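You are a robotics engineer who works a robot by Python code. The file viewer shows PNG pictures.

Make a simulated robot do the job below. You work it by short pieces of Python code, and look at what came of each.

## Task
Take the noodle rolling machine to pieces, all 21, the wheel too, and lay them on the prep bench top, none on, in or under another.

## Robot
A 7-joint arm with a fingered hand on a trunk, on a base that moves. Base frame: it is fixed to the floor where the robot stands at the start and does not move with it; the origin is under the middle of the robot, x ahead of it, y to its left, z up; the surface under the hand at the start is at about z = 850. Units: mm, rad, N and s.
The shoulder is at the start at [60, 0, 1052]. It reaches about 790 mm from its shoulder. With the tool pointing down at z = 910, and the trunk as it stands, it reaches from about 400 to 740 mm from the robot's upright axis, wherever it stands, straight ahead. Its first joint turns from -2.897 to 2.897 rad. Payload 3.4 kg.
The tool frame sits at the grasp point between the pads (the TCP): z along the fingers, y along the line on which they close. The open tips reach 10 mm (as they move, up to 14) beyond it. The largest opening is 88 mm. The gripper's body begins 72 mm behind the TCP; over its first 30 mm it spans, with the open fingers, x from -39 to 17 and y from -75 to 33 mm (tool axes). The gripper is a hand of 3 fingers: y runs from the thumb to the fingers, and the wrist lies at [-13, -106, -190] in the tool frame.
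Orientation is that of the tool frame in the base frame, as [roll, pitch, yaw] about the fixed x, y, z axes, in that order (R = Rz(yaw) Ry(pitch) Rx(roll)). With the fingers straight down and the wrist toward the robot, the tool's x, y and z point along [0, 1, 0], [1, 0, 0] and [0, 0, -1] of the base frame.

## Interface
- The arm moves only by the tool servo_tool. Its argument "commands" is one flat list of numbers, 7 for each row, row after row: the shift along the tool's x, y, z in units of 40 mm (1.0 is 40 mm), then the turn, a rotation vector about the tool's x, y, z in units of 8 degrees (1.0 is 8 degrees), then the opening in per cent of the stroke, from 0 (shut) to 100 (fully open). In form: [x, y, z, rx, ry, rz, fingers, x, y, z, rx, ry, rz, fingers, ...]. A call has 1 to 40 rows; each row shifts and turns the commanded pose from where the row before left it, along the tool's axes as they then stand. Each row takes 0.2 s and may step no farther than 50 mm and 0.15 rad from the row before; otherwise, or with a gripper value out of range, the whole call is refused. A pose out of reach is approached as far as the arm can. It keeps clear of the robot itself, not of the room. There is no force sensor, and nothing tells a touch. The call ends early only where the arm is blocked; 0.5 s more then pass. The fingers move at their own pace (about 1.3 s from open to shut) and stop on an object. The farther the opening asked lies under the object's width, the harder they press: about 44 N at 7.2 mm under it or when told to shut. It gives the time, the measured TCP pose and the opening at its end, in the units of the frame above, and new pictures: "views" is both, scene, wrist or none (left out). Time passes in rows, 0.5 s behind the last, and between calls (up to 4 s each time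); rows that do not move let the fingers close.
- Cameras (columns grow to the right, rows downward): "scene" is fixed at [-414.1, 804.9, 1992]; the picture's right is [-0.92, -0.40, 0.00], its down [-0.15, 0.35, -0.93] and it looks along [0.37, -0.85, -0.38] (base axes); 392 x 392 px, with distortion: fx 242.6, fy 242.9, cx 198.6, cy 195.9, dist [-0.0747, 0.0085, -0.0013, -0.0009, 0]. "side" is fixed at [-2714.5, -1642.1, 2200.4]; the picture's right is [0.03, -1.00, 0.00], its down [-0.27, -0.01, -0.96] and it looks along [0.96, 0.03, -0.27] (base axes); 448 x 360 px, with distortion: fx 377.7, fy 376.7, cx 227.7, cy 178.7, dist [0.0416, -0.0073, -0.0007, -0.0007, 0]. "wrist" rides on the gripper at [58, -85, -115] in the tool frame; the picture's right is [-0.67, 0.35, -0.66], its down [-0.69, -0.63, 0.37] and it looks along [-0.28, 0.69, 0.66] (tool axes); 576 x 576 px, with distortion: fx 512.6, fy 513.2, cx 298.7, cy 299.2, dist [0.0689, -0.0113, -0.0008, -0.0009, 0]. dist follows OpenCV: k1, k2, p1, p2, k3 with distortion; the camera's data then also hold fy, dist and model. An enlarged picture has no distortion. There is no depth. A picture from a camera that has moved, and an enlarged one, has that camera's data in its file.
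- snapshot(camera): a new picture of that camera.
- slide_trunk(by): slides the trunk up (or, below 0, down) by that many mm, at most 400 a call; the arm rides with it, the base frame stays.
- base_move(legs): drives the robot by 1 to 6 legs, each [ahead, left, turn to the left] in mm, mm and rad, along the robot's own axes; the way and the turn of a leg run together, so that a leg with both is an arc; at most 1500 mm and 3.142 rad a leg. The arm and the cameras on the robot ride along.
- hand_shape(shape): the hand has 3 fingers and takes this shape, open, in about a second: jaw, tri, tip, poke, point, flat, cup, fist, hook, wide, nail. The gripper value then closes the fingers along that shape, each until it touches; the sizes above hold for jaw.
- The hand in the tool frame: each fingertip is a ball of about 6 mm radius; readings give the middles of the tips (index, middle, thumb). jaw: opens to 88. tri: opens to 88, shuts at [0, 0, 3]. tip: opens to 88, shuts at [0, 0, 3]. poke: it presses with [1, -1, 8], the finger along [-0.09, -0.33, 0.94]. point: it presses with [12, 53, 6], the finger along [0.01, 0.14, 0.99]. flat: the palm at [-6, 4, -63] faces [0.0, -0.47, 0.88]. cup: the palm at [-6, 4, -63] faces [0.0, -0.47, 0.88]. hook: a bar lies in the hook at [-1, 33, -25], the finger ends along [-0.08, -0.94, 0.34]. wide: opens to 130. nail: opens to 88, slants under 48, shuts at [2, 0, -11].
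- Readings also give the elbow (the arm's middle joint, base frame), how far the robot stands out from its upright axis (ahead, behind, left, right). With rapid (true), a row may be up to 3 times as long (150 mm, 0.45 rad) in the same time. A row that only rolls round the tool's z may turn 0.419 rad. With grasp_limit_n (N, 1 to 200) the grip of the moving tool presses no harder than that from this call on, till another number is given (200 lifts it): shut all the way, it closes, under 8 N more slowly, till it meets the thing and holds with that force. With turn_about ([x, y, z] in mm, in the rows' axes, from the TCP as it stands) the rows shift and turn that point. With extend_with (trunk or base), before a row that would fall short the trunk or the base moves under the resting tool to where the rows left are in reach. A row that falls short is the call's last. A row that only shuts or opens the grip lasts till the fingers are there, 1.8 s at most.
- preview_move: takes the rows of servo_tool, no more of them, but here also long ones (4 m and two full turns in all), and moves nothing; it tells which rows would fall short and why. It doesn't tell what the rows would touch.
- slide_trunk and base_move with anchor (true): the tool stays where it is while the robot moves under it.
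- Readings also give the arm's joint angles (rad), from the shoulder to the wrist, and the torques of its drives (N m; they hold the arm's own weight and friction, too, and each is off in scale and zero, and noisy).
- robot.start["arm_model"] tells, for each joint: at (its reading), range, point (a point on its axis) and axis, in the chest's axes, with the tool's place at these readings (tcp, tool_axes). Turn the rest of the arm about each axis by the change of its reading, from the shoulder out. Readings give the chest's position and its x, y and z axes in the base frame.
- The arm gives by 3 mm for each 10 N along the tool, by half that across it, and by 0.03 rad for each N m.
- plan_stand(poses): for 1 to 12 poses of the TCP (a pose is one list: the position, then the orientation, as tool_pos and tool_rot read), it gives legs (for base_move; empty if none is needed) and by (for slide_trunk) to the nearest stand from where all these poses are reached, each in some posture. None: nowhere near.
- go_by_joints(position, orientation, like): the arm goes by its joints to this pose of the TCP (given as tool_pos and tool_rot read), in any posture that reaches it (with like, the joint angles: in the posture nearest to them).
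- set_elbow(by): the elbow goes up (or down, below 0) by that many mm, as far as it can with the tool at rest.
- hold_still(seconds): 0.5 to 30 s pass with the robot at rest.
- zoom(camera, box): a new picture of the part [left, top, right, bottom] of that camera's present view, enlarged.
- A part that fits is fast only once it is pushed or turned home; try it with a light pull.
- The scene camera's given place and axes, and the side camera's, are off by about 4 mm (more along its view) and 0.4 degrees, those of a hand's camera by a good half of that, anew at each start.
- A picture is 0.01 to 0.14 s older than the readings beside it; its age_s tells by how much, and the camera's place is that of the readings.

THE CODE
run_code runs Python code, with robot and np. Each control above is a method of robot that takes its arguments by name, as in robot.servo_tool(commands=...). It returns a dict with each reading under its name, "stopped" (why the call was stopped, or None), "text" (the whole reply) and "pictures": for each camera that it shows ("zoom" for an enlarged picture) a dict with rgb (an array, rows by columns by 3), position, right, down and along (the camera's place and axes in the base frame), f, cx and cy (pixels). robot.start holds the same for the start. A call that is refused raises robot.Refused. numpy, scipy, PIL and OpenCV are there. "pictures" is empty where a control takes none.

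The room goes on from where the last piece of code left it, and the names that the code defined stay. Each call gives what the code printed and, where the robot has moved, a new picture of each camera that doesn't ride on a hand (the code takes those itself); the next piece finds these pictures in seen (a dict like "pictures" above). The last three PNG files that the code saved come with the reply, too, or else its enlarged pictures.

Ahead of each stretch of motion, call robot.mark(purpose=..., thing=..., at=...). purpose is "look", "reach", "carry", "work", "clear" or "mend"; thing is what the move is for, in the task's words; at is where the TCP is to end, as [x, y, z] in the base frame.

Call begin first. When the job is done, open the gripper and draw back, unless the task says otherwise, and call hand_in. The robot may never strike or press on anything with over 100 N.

Request:
begin()

```text
The code runs in /workdir/runs/start0.
time_s: 0.0
tool_pos: [464.7, 22.3, 1201.8]
tool_rot: [3.14, 0.001, 1.571]
width: 87.6
shape: jaw
fingertips: [[4.8, 49.4, 1.4], [-9.0, 50.5, 2.0], [-0.6, -49.5, 1.2]]
joint angles: [0.302, -0.152, 0.288, 1.576, 0.052, 1.066, -0.014]
joint torques: [-0.12, -4.37, -0.32, -5.63, 0.0, -0.46, 0.06]
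elbow: [55.1, 13.4, 1313.3]
trunk travel left (down, up): [-525.0, 65.0]
robot x, y, heading: [-2.5, -1.9, 0.001]
stands out: [528.0, 280.0, 275.0, 276.0]
chest position: [-1.2, -0.9, 1051.8]
chest axes: [[1.0, 0.0, 0.0005], [0.0, 1.0, -0.0006], [-0.0005, 0.0006, 1.0]]
at 0 s; pictures: scene, side
```

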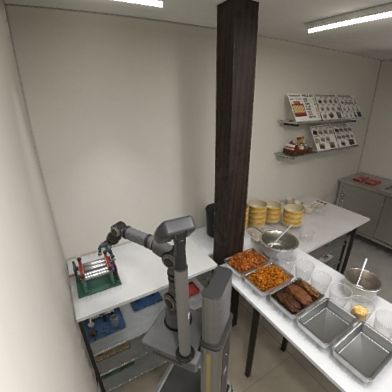

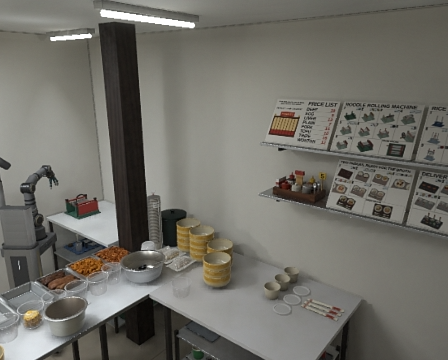

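```python
from PIL import Image
import os
print(robot.start.keys())
print(robot.start['arm_model'])
print(robot.start['text'])
def save(p,name,scale=1):
    im=Image.fromarray(p['rgb'].astype(np.uint8))
    if scale!=1: im=im.resize((int(im.width*scale),int(im.height*scale)),Image.LANCZOS)
    im.save(name)
r=robot.zoom(camera='scene',box=[60,235,130,305]); z1=r['pictures']['zoom']; print({k:v for k,v in z1.items() if k!='rgb'}, z1['rgb'].shape); save(z1,'a.png')
r=robot.zoom(camera='side',box=[335,95,425,165]); z2=r['pictures']['zoom']; save(z2,'b.png')
r=robot.snapshot(camera='wrist'); w=r['pictures']['wrist']; save(w,'c.png'); print({k:v for k,v in w.items() if k!='rgb'})
```

```text
dict_keys(['stopped', 'text', 'time_s', 'tool_pos', 'tool_rot', 'width', 'shape', 'fingertips', 'joint angles', 'joint torques', 'elbow', 'trunk travel left (down, up)', 'robot x, y, heading', 'stands out', 'chest position', 'chest axes', 'pictures', 'arm_model'])
{'at': [0.30247, -0.15219, 0.28798, 1.57568, 0.05201, 1.06552, -0.01344], 'range': [[-2.86234, 2.86234], [-1.46608, 2.05949], [-2.56563, 2.56563], [0.03491, 2.56563], [-2.86234, 2.86234], [-2.00713, 2.00713], [-3.00197, 3.00197]], 'point': [[60.5, -0.5, -153.2], [60.6, -0.6, 0.3], [49.3, 2.9, 77.5], [56.9, 10.6, 262.7], [150.5, 11.0, 310.5], [359.6, 8.6, 340.1], [401.8, 8.6, 284.2]], 'axis': [[-0.0005, 0.0006, -1.0], [0.298, 0.9546, 0.0004], [-0.1442, 0.0446, 0.9885], [0.0177, 0.9989, -0.0425], [0.9901, -0.0116, 0.1401], [0.0104, 0.9999, 0.009], [0.6018, 0.001, -0.7986]], 'slides': [False, False, False, False, False, False, False], 'tcp': [465.6, 21.5, 150.3], 'tool_axes': [[-0.0004, 1.0, 0.0009], [1.0, 0.0004, 0.0], [0.0, 0.0009, -1.0]]}
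time_s: 0.0
tool_pos: [464.7, 22.3, 1201.8]
tool_rot: [3.14, 0.001, 1.571]
width: 87.6
shape: jaw
fingertips: [[4.8, 49.4, 1.4], [-9.0, 50.5, 2.0], [-0.6, -49.5, 1.2]]
joint angles: [0.302, -0.152, 0.288, 1.576, 0.052, 1.066, -0.014]
joint torques: [-0.12, -4.37, -0.32, -5.63, 0.0, -0.46, 0.06]
elbow: [55.1, 13.4, 1313.3]
trunk travel left (down, up): [-525.0, 65.0]
robot x, y, heading: [-2.5, -1.9, 0.001]
stands out: [528.0, 280.0, 275.0, 276.0]
chest position: [-1.2, -0.9, 1051.8]
chest axes: [[1.0, 0.0, 0.0005], [0.0, 1.0, -0.0006], [-0.0005, 0.0006, 1.0]]
{'position': array([-414.1,  804.9, 1992. ]), 'right': array([-0.9186, -0.3952,  0.    ]), 'down': array([-0.1496,  0.3478, -0.9256]), 'along': array([ 0.3658, -0.8502, -0.3786]), 'f': 1265.6, 'cx': 752.3, 'cy': -203.4, 'age_s': 0.033} (392, 392, 3)
{'position': array([ 379.2,   82.3, 1317.6]), 'right': array([ 0.3484, -0.6698,  0.6557]), 'down': array([-0.6286, -0.6858, -0.3666]), 'along': array([ 0.6953, -0.2844, -0.66  ]), 'f': 512.6, 'cx': 298.7, 'cy': 299.2, 'fy': 513.2, 'dist': array([ 0.0689, -0.0113, -0.0008, -0.0009,  0.    ]), 'model': 'radial', 'age_s': 0.026}
at 0 s; pictures: a.png, b.png, c.png
```

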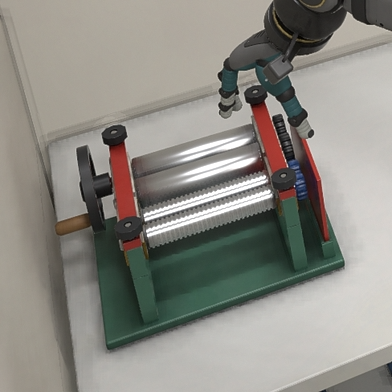

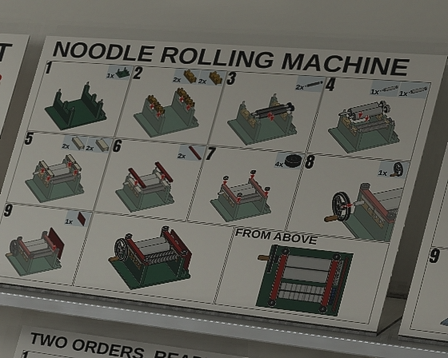

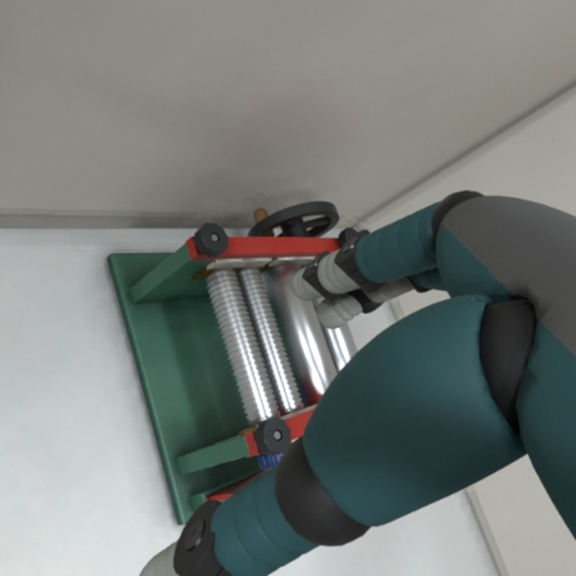

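```python
def zm(cam,box,name=None,scale=2):
    r=robot.zoom(camera=cam,box=box); p=r['pictures']['zoom']
    if name: save(p,name,scale)
    return p
p=zm('side',[340,104,380,136],'a.png',2.2)
p=zm('side',[375,106,420,142],'b.png',2.2)
p=zm('side',[333,122,378,158],'c.png',2.2)
```

```text
at 0 s; pictures: a.png, b.png, c.png
```

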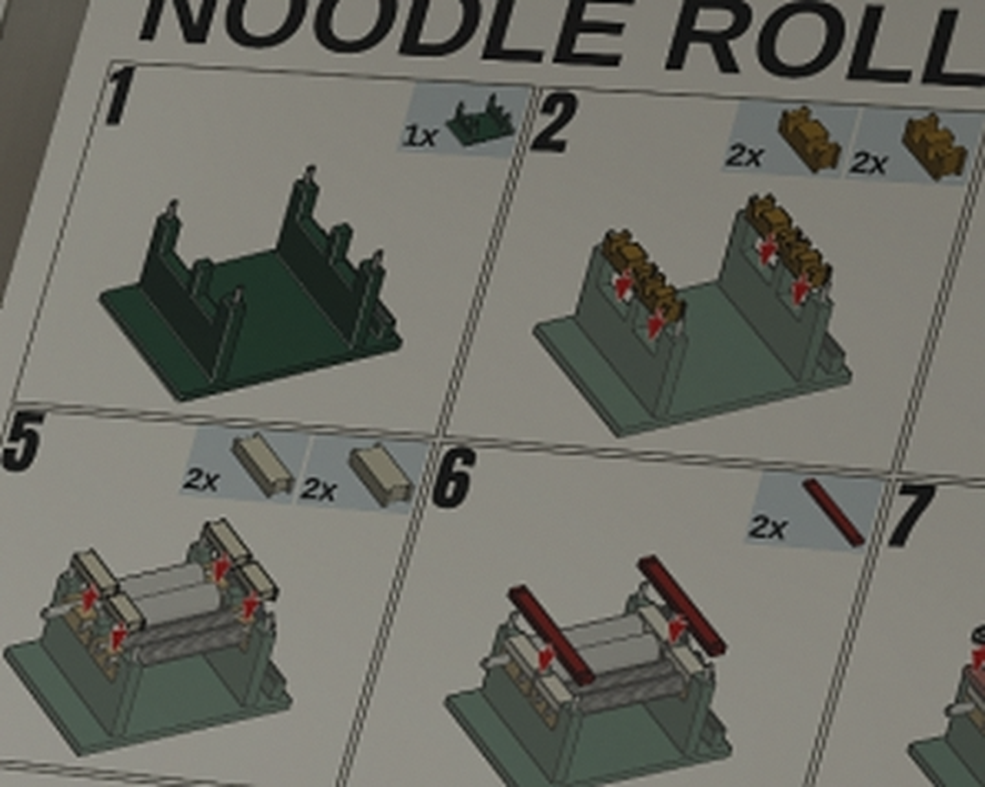

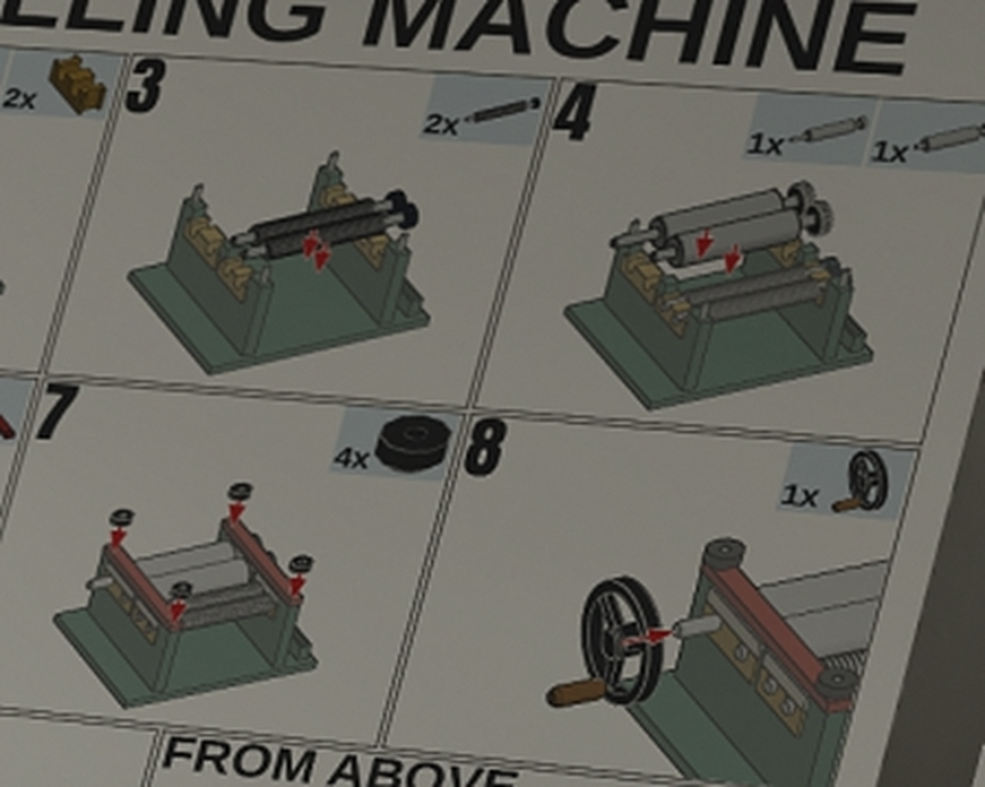

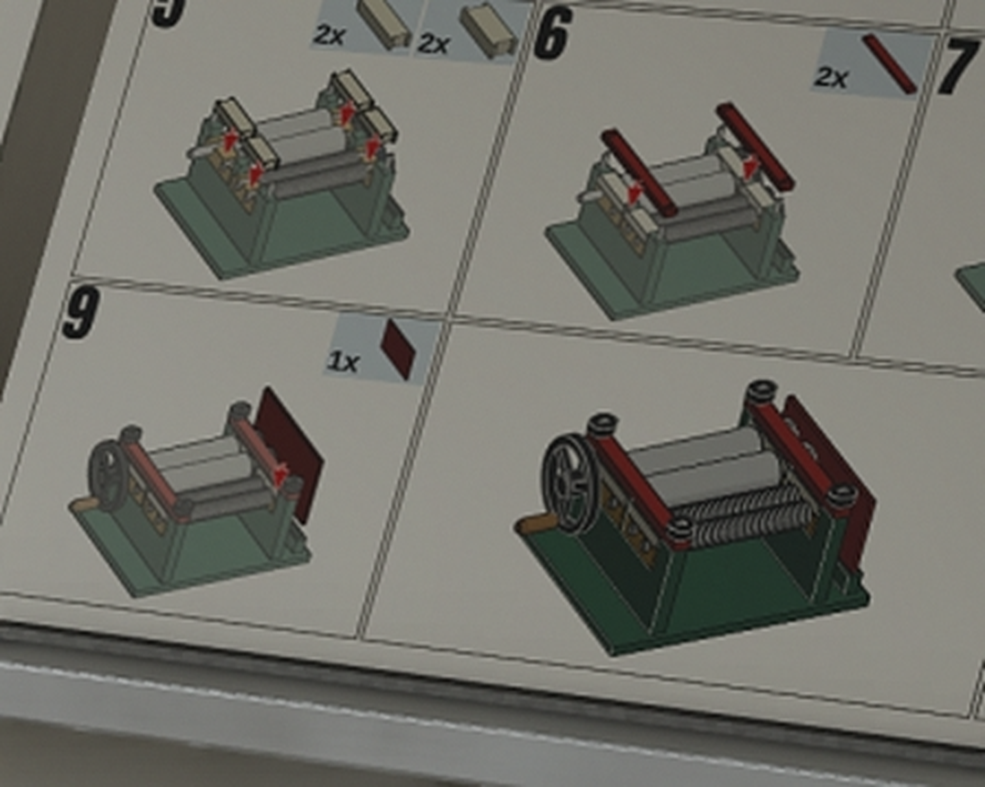

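```python
p=zm('side',[60,185,108,225],'a.png',2.2)
p=zm('scene',[66,245,126,305],'b.png',2.5)
p=zm('scene',[50,190,250,390],'c.png',2.5)
```

```text
at 0 s; pictures: a.png, b.png, c.png
```

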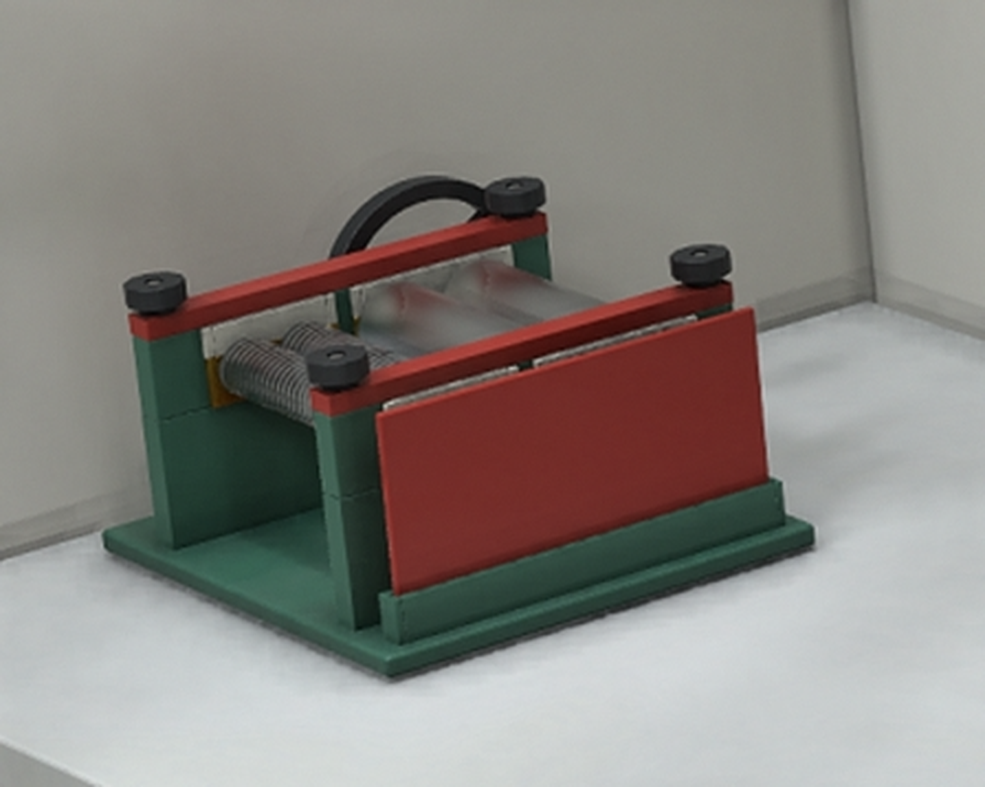

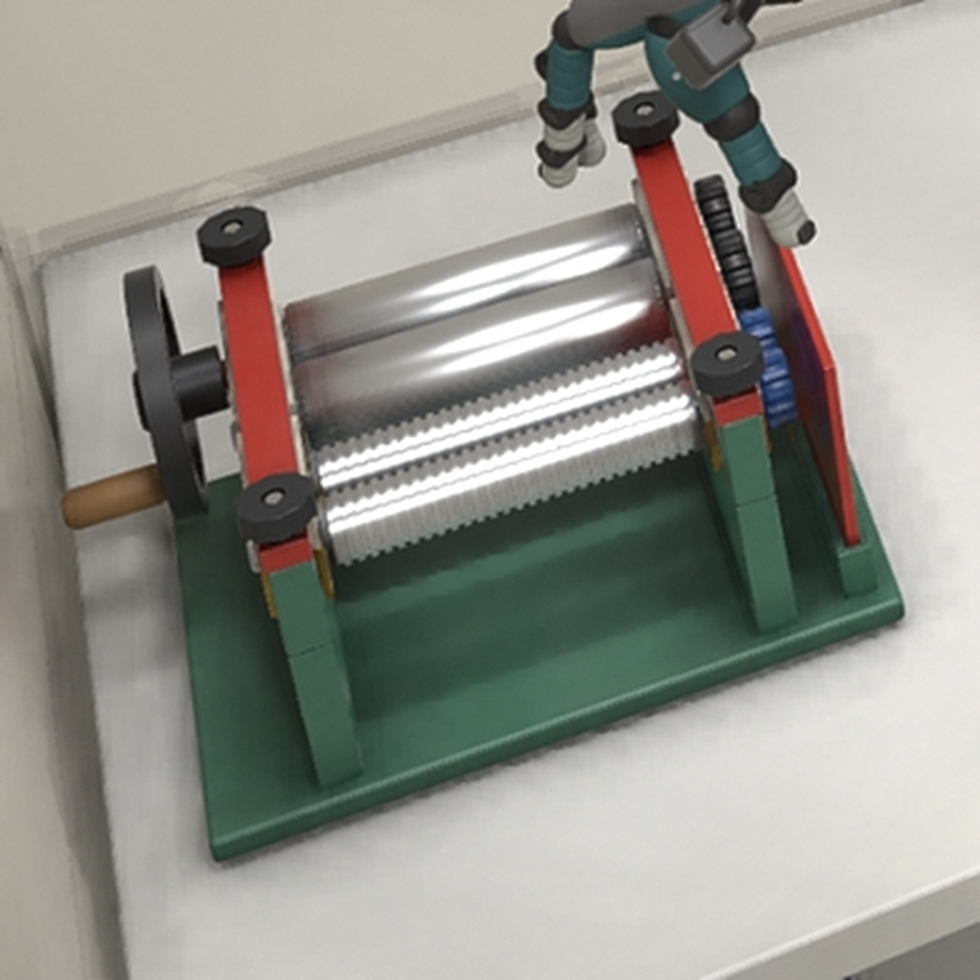

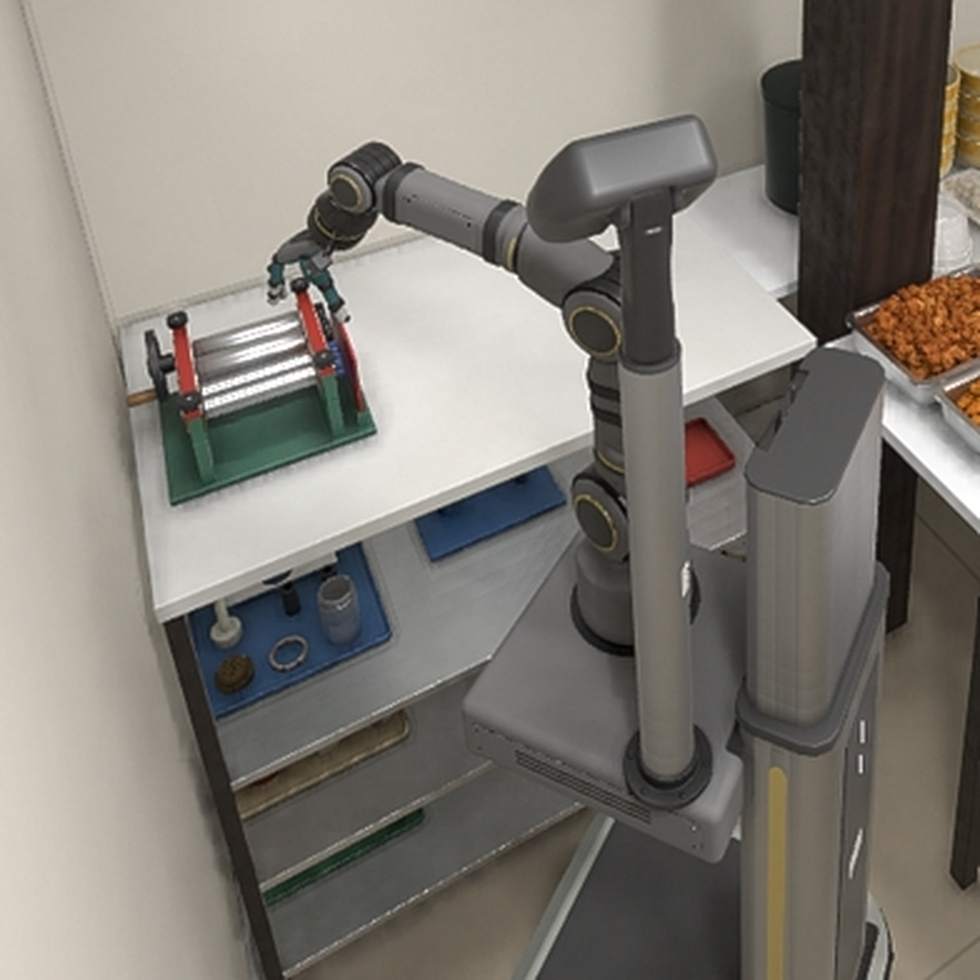

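```python
import cv2
from scipy.spatial.transform import Rotation as Rot
np.set_printoptions(precision=1,suppress=True,linewidth=150)
def axes(p):
    R=np.array([p['right'],p['down'],p['along']],float)
    u,s,vt=np.linalg.svd(R); return u@vt
def ray(p,u,v,scale=1):
    u=(u+0.5)/scale-0.5; v=(v+0.5)/scale-0.5
    fy=p.get('fy',p['f'])
    if 'dist' in p:
        K=np.array([[p['f'],0,p['cx']],[0,fy,p['cy']],[0,0,1.]])
        x,y=cv2.undistortPoints(np.array([[[u,v]]],float),K,np.array(p['dist'],float))[0,0]
    else: x,y=(u-p['cx'])/p['f'],(v-p['cy'])/fy
    d=axes(p).T@np.array([x,y,1.]); return np.array(p['position'],float),d/np.linalg.norm(d)
def onz(p,u,v,z,scale=1):
    o,d=ray(p,u,v,scale); return o+d*(z-o[2])/d[2]
def tri(*rays):
    A=np.zeros((3,3));b=np.zeros(3)
    for o,d in rays:
        M=np.eye(3)-np.outer(d,d);A+=M;b+=M@o
    x=np.linalg.solve(A,b)
    return x,[round(float(np.linalg.norm(np.cross(x-o,d))),1) for o,d in rays]
def proj(p,X,scale=1):
    X=np.atleast_2d(X).astype(float); c=(X-p['position'])@axes(p).T
    fy=p.get('fy',p['f']); K=np.array([[p['f'],0,p['cx']],[0,fy,p['cy']],[0,0,1.]])
    uv=cv2.projectPoints(c,np.zeros(3),np.zeros(3),K,np.array(p.get('dist',np.zeros(5)),float))[0][:,0]
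    return (uv+0.5)*scale-0.5
S=zm('side',[60,185,108,225]); C=zm('scene',[66,245,126,305]); B=zm('scene',[50,190,250,390]); W0=w
print(S['rgb'].shape,C['rgb'].shape)
pts={'k_farL':((154,281),(274,498),(214,237)),'k_farR':((515,186),(232,228),None),'k_nearL':((337,356),(727,353),(277,435)),'k_nearR':((701,252),(645,110),None),
 'base_farL':((104,536),(215,848),(110,257)),'base_nearL':((388,662),(903,603),(182,522))}
for k,(a,b,c) in pts.items():
    rs=[ray(S,*a,2.2),ray(C,*b,2.5)]
    print(k,tri(*rs), tri(*rs,ray(W0,*c)) if c else '')
for uv in [(160,610),(815,343),(120,328),(690,215),(775,295)]:
    print(uv,onz(B,*uv,850,2.5))
save(W0,'a.png',2)
p=zm('side',[30,170,170,280],'b.png',2.2); S2=p
```

```text
(358, 448, 3) (392, 392, 3)
k_farL (array([ 695.4,   28.3, 1003. ]), [7.7, 7.7]) (array([ 694.5,   33.6, 1002.2]), [11.5, 5.9, 9.1])
k_farR (array([ 850.4,  -89.6, 1002.3]), [7.5, 7.5]) 
k_nearL (array([ 592.1, -107.1, 1003.5]), [6.4, 6.4]) (array([ 592. , -103.3, 1001. ]), [10.1, 4.1, 8.2])
k_nearR (array([ 746.6, -224.8, 1003.8]), [7.2, 7.2]) 
base_farL (array([708.9,  76.5, 863.9]), [7.9, 7.9]) (array([705.9,  81.7, 864.6]), [12.1, 5.4, 9.2])
base_nearL (array([ 546.5, -135.4,  865.9]), [6.5, 6.5]) (array([ 546.6, -130.1,  863.6]), [10.9, 4.9, 10.1])
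(160, 610) [589.1 200.8 850. ]
(815, 343) [  33.1 -577.4  850. ]
(120, 328) [1096.2 -161.7  850. ]
(690, 215) [ 382.5 -845.8  850. ]
(775, 295) [ 138.7 -671.5  850. ]
at 0 s; pictures: a.png, b.png
```

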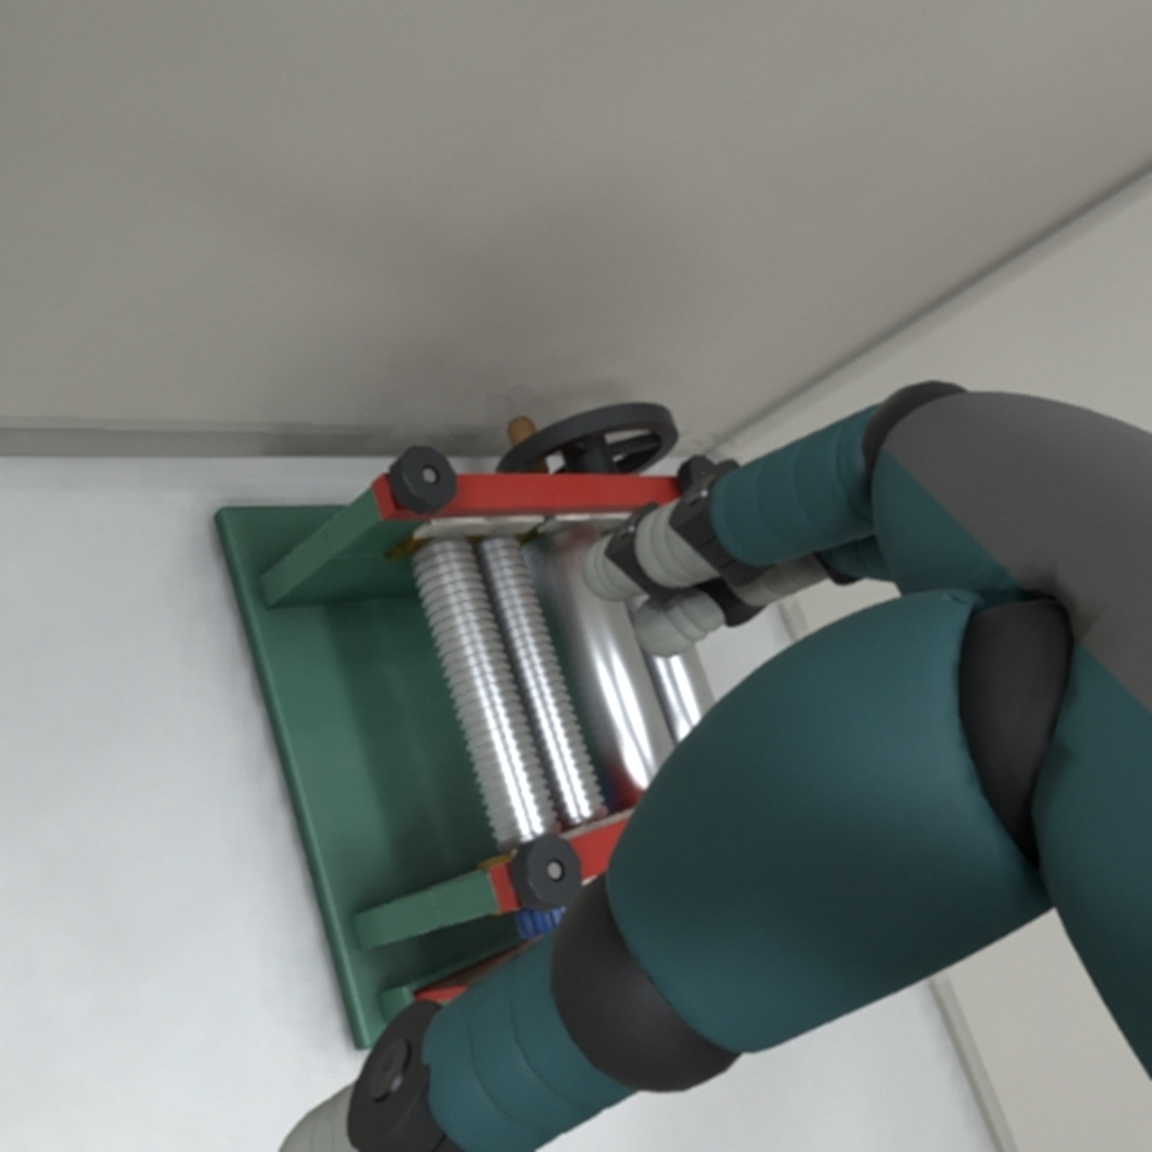

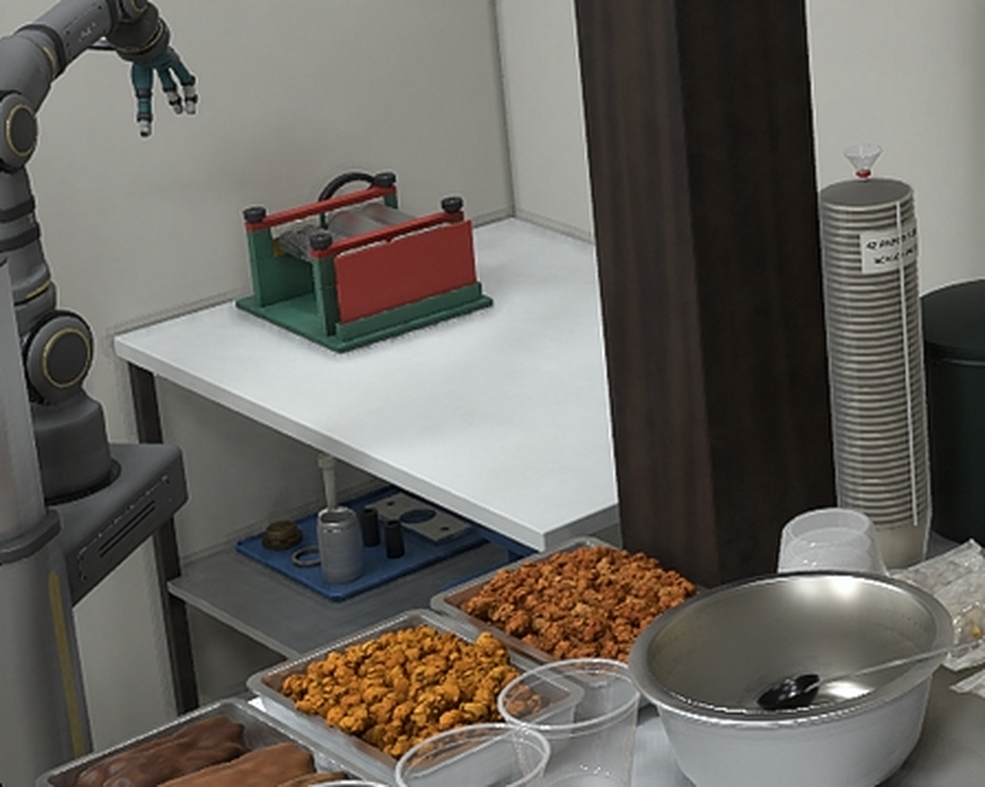

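```python
from PIL import ImageDraw
def Rm(rpy): return Rot.from_euler('xyz',rpy).as_matrix()
cur=dict(robot.start)
def tips(r):
    return np.array(r['tool_pos'])+np.array(r['fingertips'])@Rm(r['tool_rot']).T
def overlay(p,name,scale,pts=None,segs=None,crop=None,rad=3):
    im=Image.fromarray(p['rgb'].astype(np.uint8)); im=im.resize((int(im.width*scale),int(im.height*scale)),Image.LANCZOS)
    d=ImageDraw.Draw(im)
    if pts is not None:
        for u,v in proj(p,pts,scale): d.ellipse([u-rad,v-rad,u+rad,v+rad],outline=(255,0,255))
    if segs is not None:
        for s in segs:
            q=proj(p,np.array(s),scale); d.line([tuple(x) for x in q],fill=(255,255,0),width=1)
    if crop: im=im.crop(crop)
    im.save(name)
T=tips(cur); print(T)
p1=zm('scene',[90,235,130,275]); overlay(p1,'a.png',2.5,T); print(proj(p1,T,2.5))
p2=zm('side',[35,165,75,197]); overlay(p2,'b.png',2.2,T); print(proj(p2,T,2.2))
overlay(W0,'c.png',2,T); print(proj(W0,T,2))
```

```text
[[ 514.1   27.1 1200.5]
 [ 515.2   13.3 1199.9]
 [ 415.2   21.7 1200.5]]
[[219.8 493.2]
 [261.2 461. ]
 [575.  585.5]]
[[485.8 514.1]
 [524.4 515.2]
 [370.4 594.7]]
[[ 637.3  576.9]
 [ 685.6  625.6]
 [ 391.  1140.2]]
at 0 s; pictures: a.png, b.png, c.png
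```

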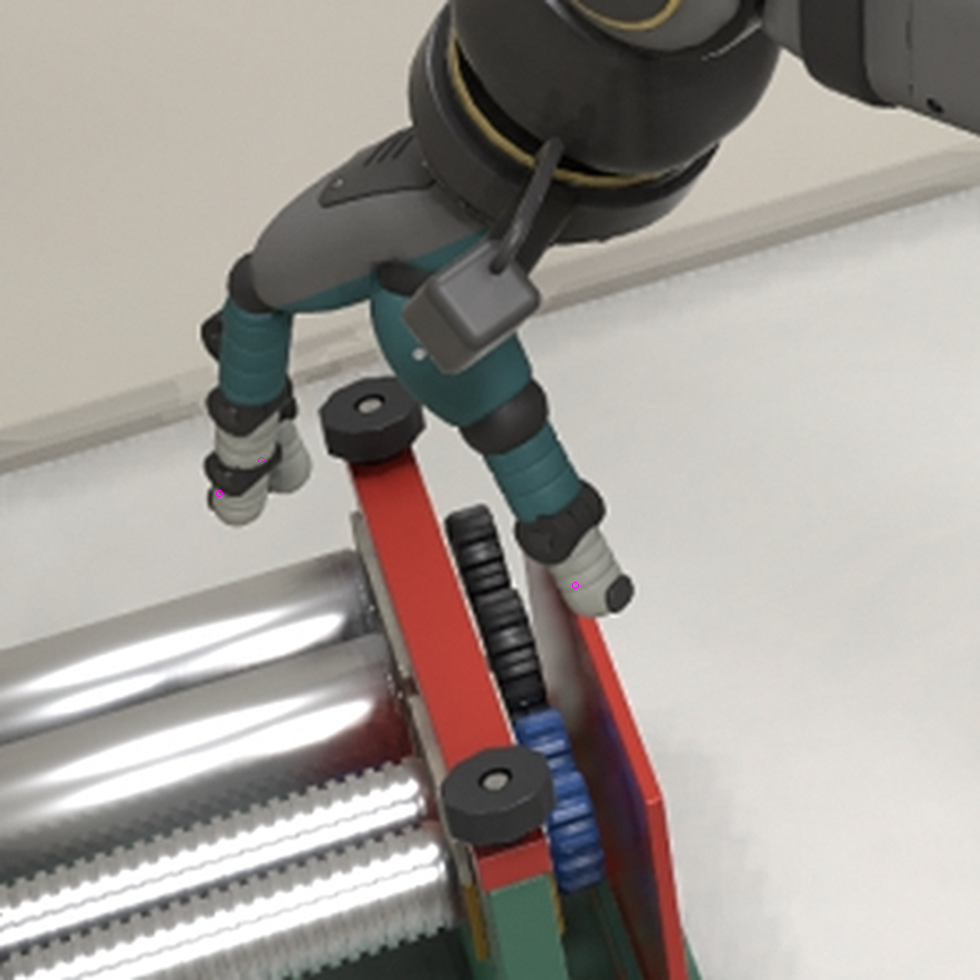

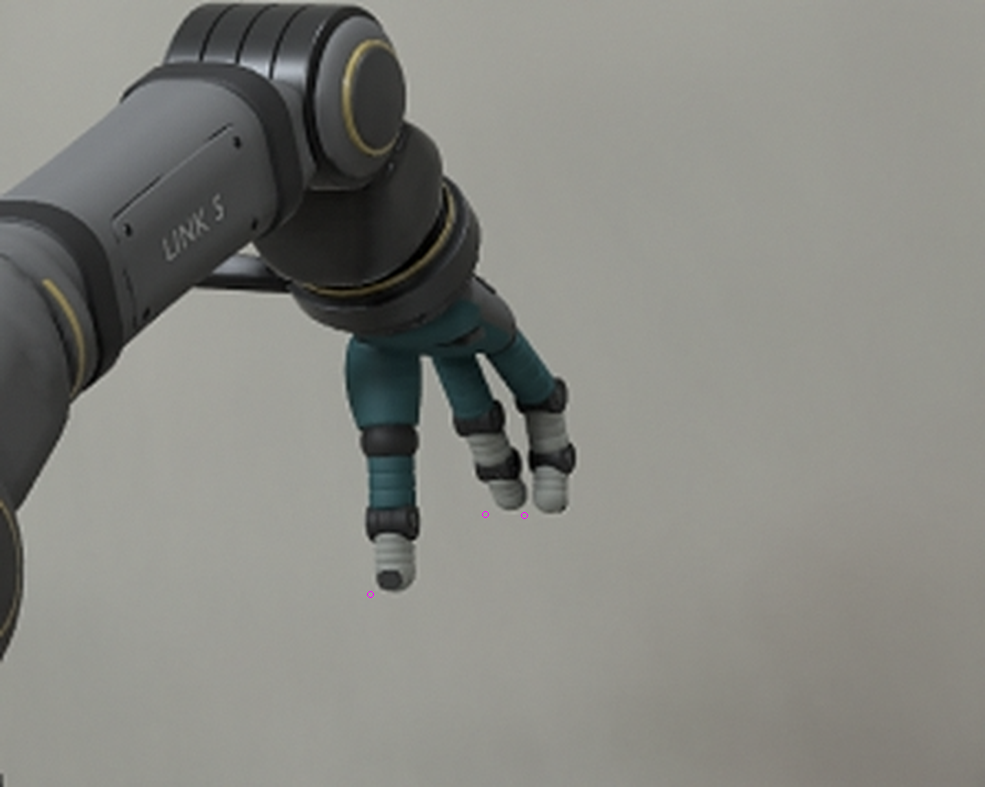

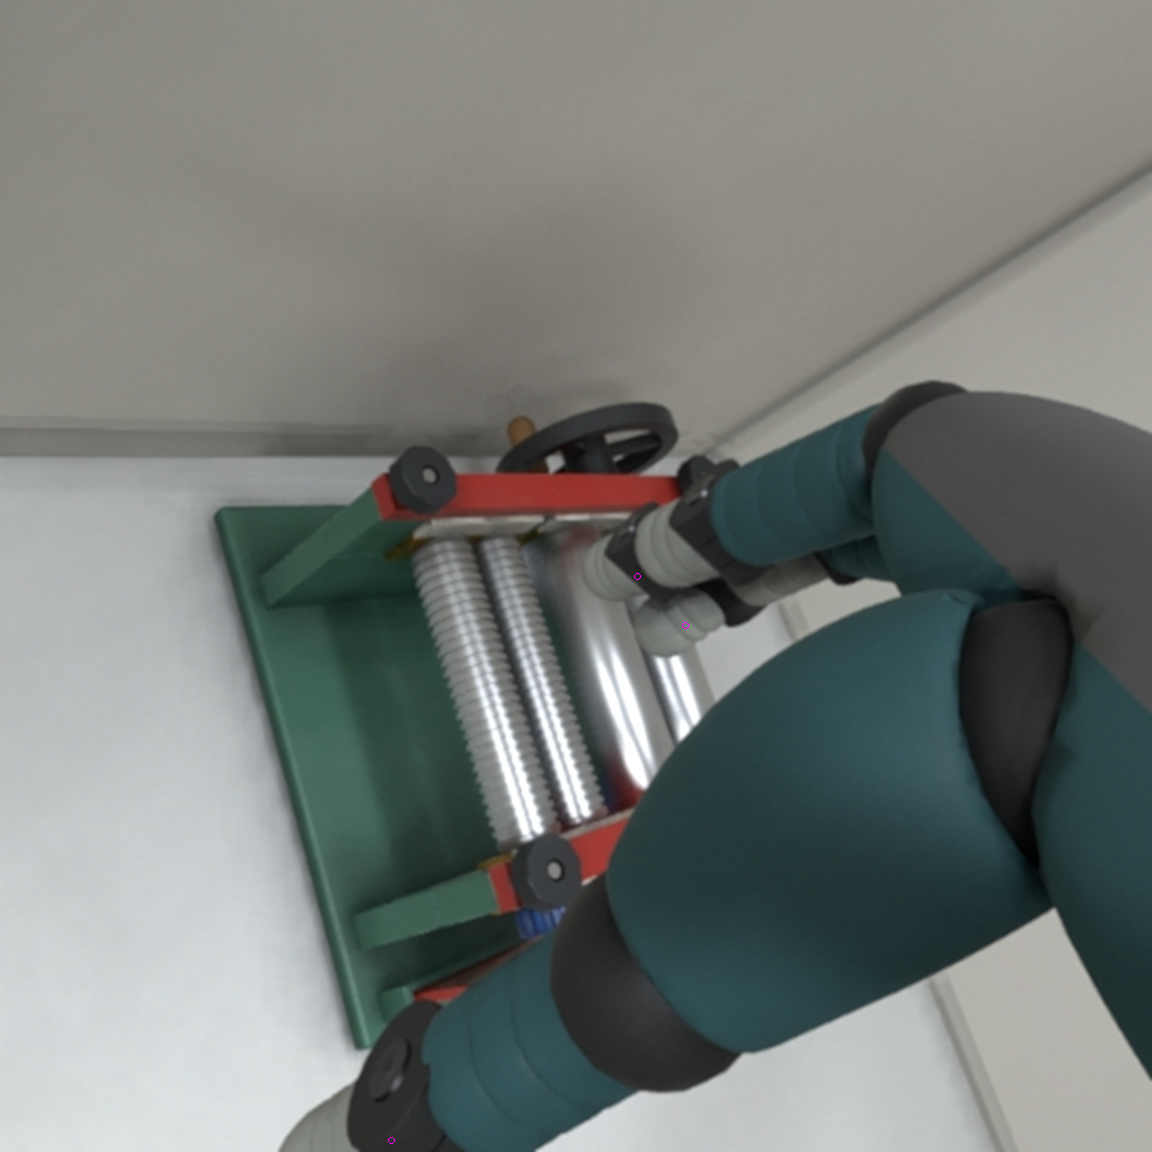

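```python
W1=zm('wrist',[170,180,370,380],'a.png',1.8)
W2=zm('wrist',[150,370,330,550],'b.png',1.8)
C2=zm('scene',[66,255,96,285],'c.png',2.5)
```

```text
at 0 s; pictures: a.png, b.png, c.png
```

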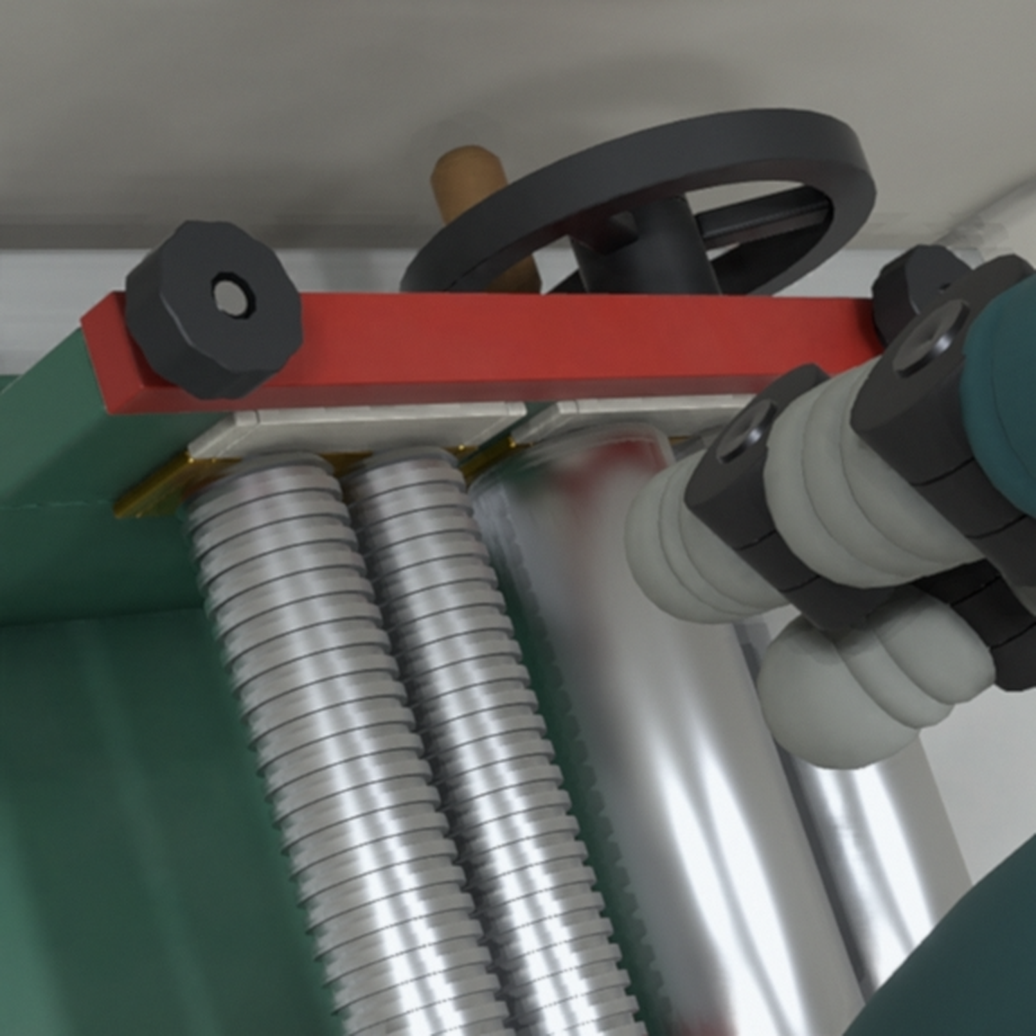

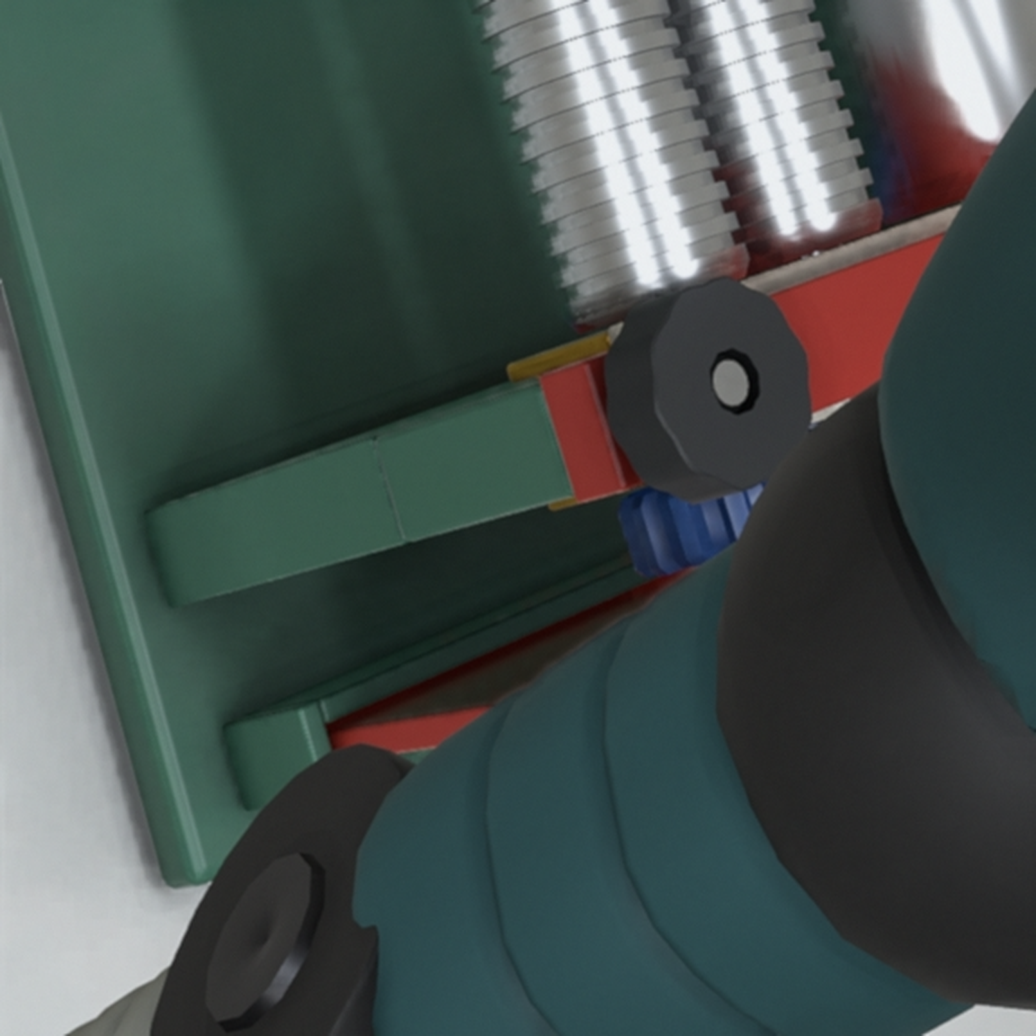

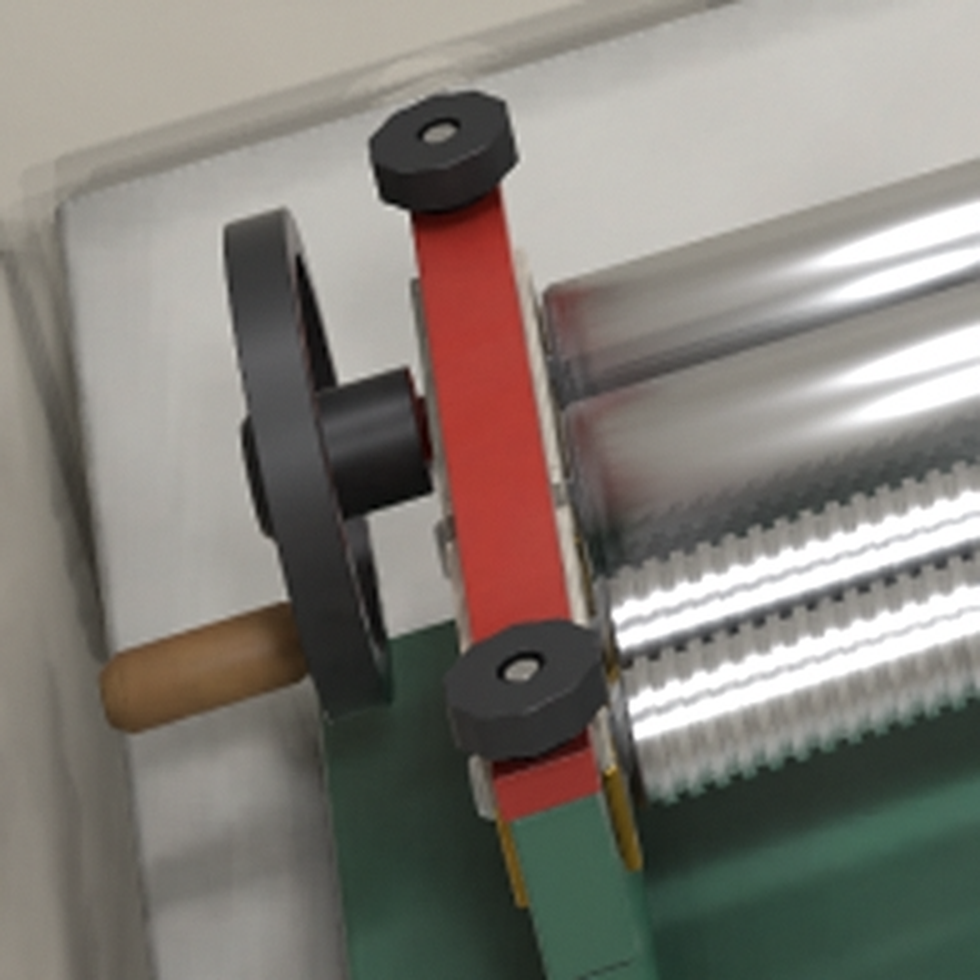

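```python
from scipy.optimize import least_squares
RW=np.array([[-0.67,0.35,-0.66],[-0.69,-0.63,0.37],[-0.28,0.69,0.66]])
def kind(p):
    if np.linalg.norm(p['position']-np.array([-414.1,804.9,1992]))<1: return 'scene'
    if np.linalg.norm(p['position']-np.array([-2714.5,-1642.1,2200.4]))<1: return 'side'
    return 'wrist'
RW=axes(W0)@Rm(robot.start['tool_rot'])  # cam axes in tool frame
CAL={'scene':np.zeros(6),'side':np.zeros(6),'wrist':np.zeros(6)}
def fix(p,cal=None):
    cal=cal or CAL
    c=cal[kind(p)]; A=axes(p); q=dict(p)
    q['position']=p['position']+A.T@c[:3]
    A2=Rot.from_rotvec(c[3:]/1000).as_matrix()@A
    q['right'],q['down'],q['along']=A2
    return q
P=dict(x0=720,y0=-95,yaw=-0.65,z0=850,LA=97,LB=85,hk=152,hb0=130,hb1=139,LE=104,wb=9,hbase=12,baF=-120,baB=120,bbL=130,bbR=-135,gb=-120,gaF=-97,gaB=97,gh=130,hs=90)
def M2B(P,m):
    c,s=np.cos(P['yaw']),np.sin(P['yaw']); m=np.array(m,float)
    return np.stack([P['x0']+c*m[...,0]-s*m[...,1],P['y0']+s*m[...,0]+c*m[...,1],P['z0']+m[...,2]],-1)
OBS=[]
def ob(p,sc,expr,uv,sig=1.5): OBS.append((p,sc,expr,np.array(uv,float),sig))
ob(p1,2.5,T[0],(239,500),4);ob(p1,2.5,T[1],(286,467),4);ob(p1,2.5,T[2],(603,589),8)
ob(p2,2.2,T[0],(509,492),3);ob(p2,2.2,T[1],(550,496),3);ob(p2,2.2,T[2],(396,572),5)
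ob(W0,2,T[0],(615,570),10);ob(W0,2,T[1],(666,623),10)
for e,uv in [('-LA,LB,hk',(274,498)),('LA,LB,hk',(232,228)),('-LA,-LB,hk',(727,353)),('LA,-LB,hk',(645,110))]: ob(C,2.5,e,uv)
for e,uv in [('-LA,LB,hk',(154,281)),('LA,LB,hk',(515,186)),('-LA,-LB,hk',(337,356)),('LA,-LB,hk',(701,252))]: ob(S,2.2,e,uv)
ob(C2,2.5,'-LA,LB,hk',(521,667),2);ob(C2,2.5,'LA,LB,hk',(438,130),2)
ob(p1,2.5,'-LA,-LB,hk',(497,779),2);ob(p1,2.5,'LA,-LB,hk',(370,404),2)
ob(W1,1.8,'-LA,LB,hk',(234,295),2);ob(W2,1.8,'-LA,-LB,hk',(736,381),2)
ob(W1,1.8,'-LE,LB+wb,hb1',(113,292),2);ob(W1,1.8,'-LE,LB+wb,hb0',(81,320),2);ob(W1,1.8,'-LE,LB-wb,hb0',(108,412),2)
ob(W2,1.8,'-LE,-LB+wb,hb0',(540,377),2);ob(W2,1.8,'-LE,-LB-wb,hb0',(574,503),2);ob(W2,1.8,'-LE,-LB+wb,hb1',(588,361),2);ob(W2,1.8,'-LE,-LB-wb,hb1',(625,490),3)
ob(W2,1.8,'-LE,-LB+wb,hs',(376,436),2);ob(W2,1.8,'-LE,-LB-wb,hs',(404,542),2)
ob(W2,1.8,'-LE,-LB+wb,hbase',(146,511),3);ob(W2,1.8,'-LE,-LB-wb,hbase',(170,607),3)
ob(C2,2.5,'-LE,LB+wb,hb0',(499,822),2);ob(C2,2.5,'-LE,LB-wb,hb0',(600,792),2)
ob(p1,2.5,'-LE,-LB+wb,hb0',(483,891),2);ob(p1,2.5,'-LE,-LB-wb,hb0',(552,873),2)
ob(C,2.5,'-LE,LB+wb,hbase',(320,787),2);ob(C,2.5,'-LE,LB-wb,hbase',(362,774),2);ob(C,2.5,'-LE,-LB+wb,hbase',(756,633),2);ob(C,2.5,'-LE,-LB-wb,hbase',(796,620),2)
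ob(S,2.2,'-LE,LB+wb,hb1',(129,314),2);ob(S,2.2,'-LE,-LB-wb,hb0',(330,417),2);ob(S,2.2,'LE,-LB-wb,hb1',(732,283),2);ob(S,2.2,'LE,LB-wb,hb1',(547,214),2)
ob(S,2.2,'-LE,LB-wb,hbase',(173,549),2);ob(S,2.2,'-LE,-LB-wb,hbase',(355,630),2)
ob(S,2.2,'baF,bbL,hbase',(103,533),3);ob(S,2.2,'baF,bbR,hbase',(388,660),3);ob(S,2.2,'baB,bbR,hbase',(815,526),3);ob(S,2.2,'baF,bbR,0',(389,679),3);ob(S,2.2,'baB,bbR,0',(816,546),3)
ob(C,2.5,'baF,bbL,hbase',(210,846),3);ob(C,2.5,'baF,bbR,hbase',(905,600),3);ob(C,2.5,'baF,bbL,0',(215,863),3)
ob(W0,2,'baF,bbL,hbase',(222,507),3);ob(W2,1.8,'baF,bbR,hbase',(198,886),4)
ob(S,2.2,'gaF,gb,gh',(381,413),2);ob(S,2.2,'gaB,gb,gh',(751,309),2);ob(p1,2.5,'gaF,gb,gh',(662,797),2)
def pt(P,e):
    if isinstance(e,str): return M2B(P,eval('('+e+')',{'np':np},dict(P)))
    return e
def solve(verbose=True,fixed=()):
    keys=[k for k in P if k not in fixed]; cams=list(CAL)
    x0=np.concatenate([[P[k] for k in keys]]+[CAL[c] for c in cams])
    def un(x):
        Q=dict(P); Q.update(zip(keys,x)); n=len(keys)
        return Q,{c:x[n+6*i:n+6*i+6] for i,c in enumerate(cams)}
    def res(x):
        Q,cal=un(x); r=[]; cache={}
        for p,sc,e,uv,sig in OBS:
            if id(p) not in cache: cache[id(p)]=fix(p,cal)
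            r+=list((proj(cache[id(p)],pt(Q,e),sc)[0]-uv)/sig)
        for c in cams:
            s=np.array([4,4,6,5,5,5]) if c!='wrist' else np.array([2,2,3,3,3,3])
            r+=list(cal[c]/s)
        r+=list((x[:len(keys)]-x0[:len(keys)])*1e-3)
        return np.array(r)
    s=least_squares(res,x0,loss='soft_l1',x_scale='jac'); Q,cal=un(s.x); P.update(Q); CAL.update(cal)
    if verbose:
        print({k:round(float(v),4 if k=='yaw' else 1) for k,v in P.items()}); print(CAL)
        r=res(s.x)
        for i,o in enumerate(OBS):
            if np.abs(r[2*i:2*i+2]).max()>1.8: print(i,kind(o[0]),o[2],r[2*i:2*i+2]*o[4])
solve()
```

```text
{'x0': 721.2, 'y0': -91.5, 'yaw': -0.6536, 'z0': 854.4, 'LA': 97.0, 'LB': 85.2, 'hk': 146.9, 'hb0': 120.0, 'hb1': 130.9, 'LE': 107.6, 'wb': 8.5, 'hbase': 11.2, 'baF': -116.0, 'baB': 114.4, 'bbL': 133.6, 'bbR': -134.9, 'gb': -125.5, 'gaF': -99.9, 'gaB': 97.3, 'gh': 126.9, 'hs': 78.3}
{'scene': array([-1.5, -2.3, -1.5,  2.7,  0.6, -6.4]), 'side': array([0.1, 1.4, 0.2, 1.6, 2.3, 0.4]), 'wrist': array([ 2.8,  1. ,  7.4,  1.1, -5.6,  3.1])}
26 wrist -LE,-LB-wb,hb0 [ 2.1 -4.2]
30 wrist -LE,-LB-wb,hs [2.3 3.6]
33 scene -LE,LB+wb,hb0 [ 5.1 -0.4]
40 scene -LE,-LB-wb,hbase [4.1 1.5]
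at 0 s; pictures: none, as the robot has not moved
```

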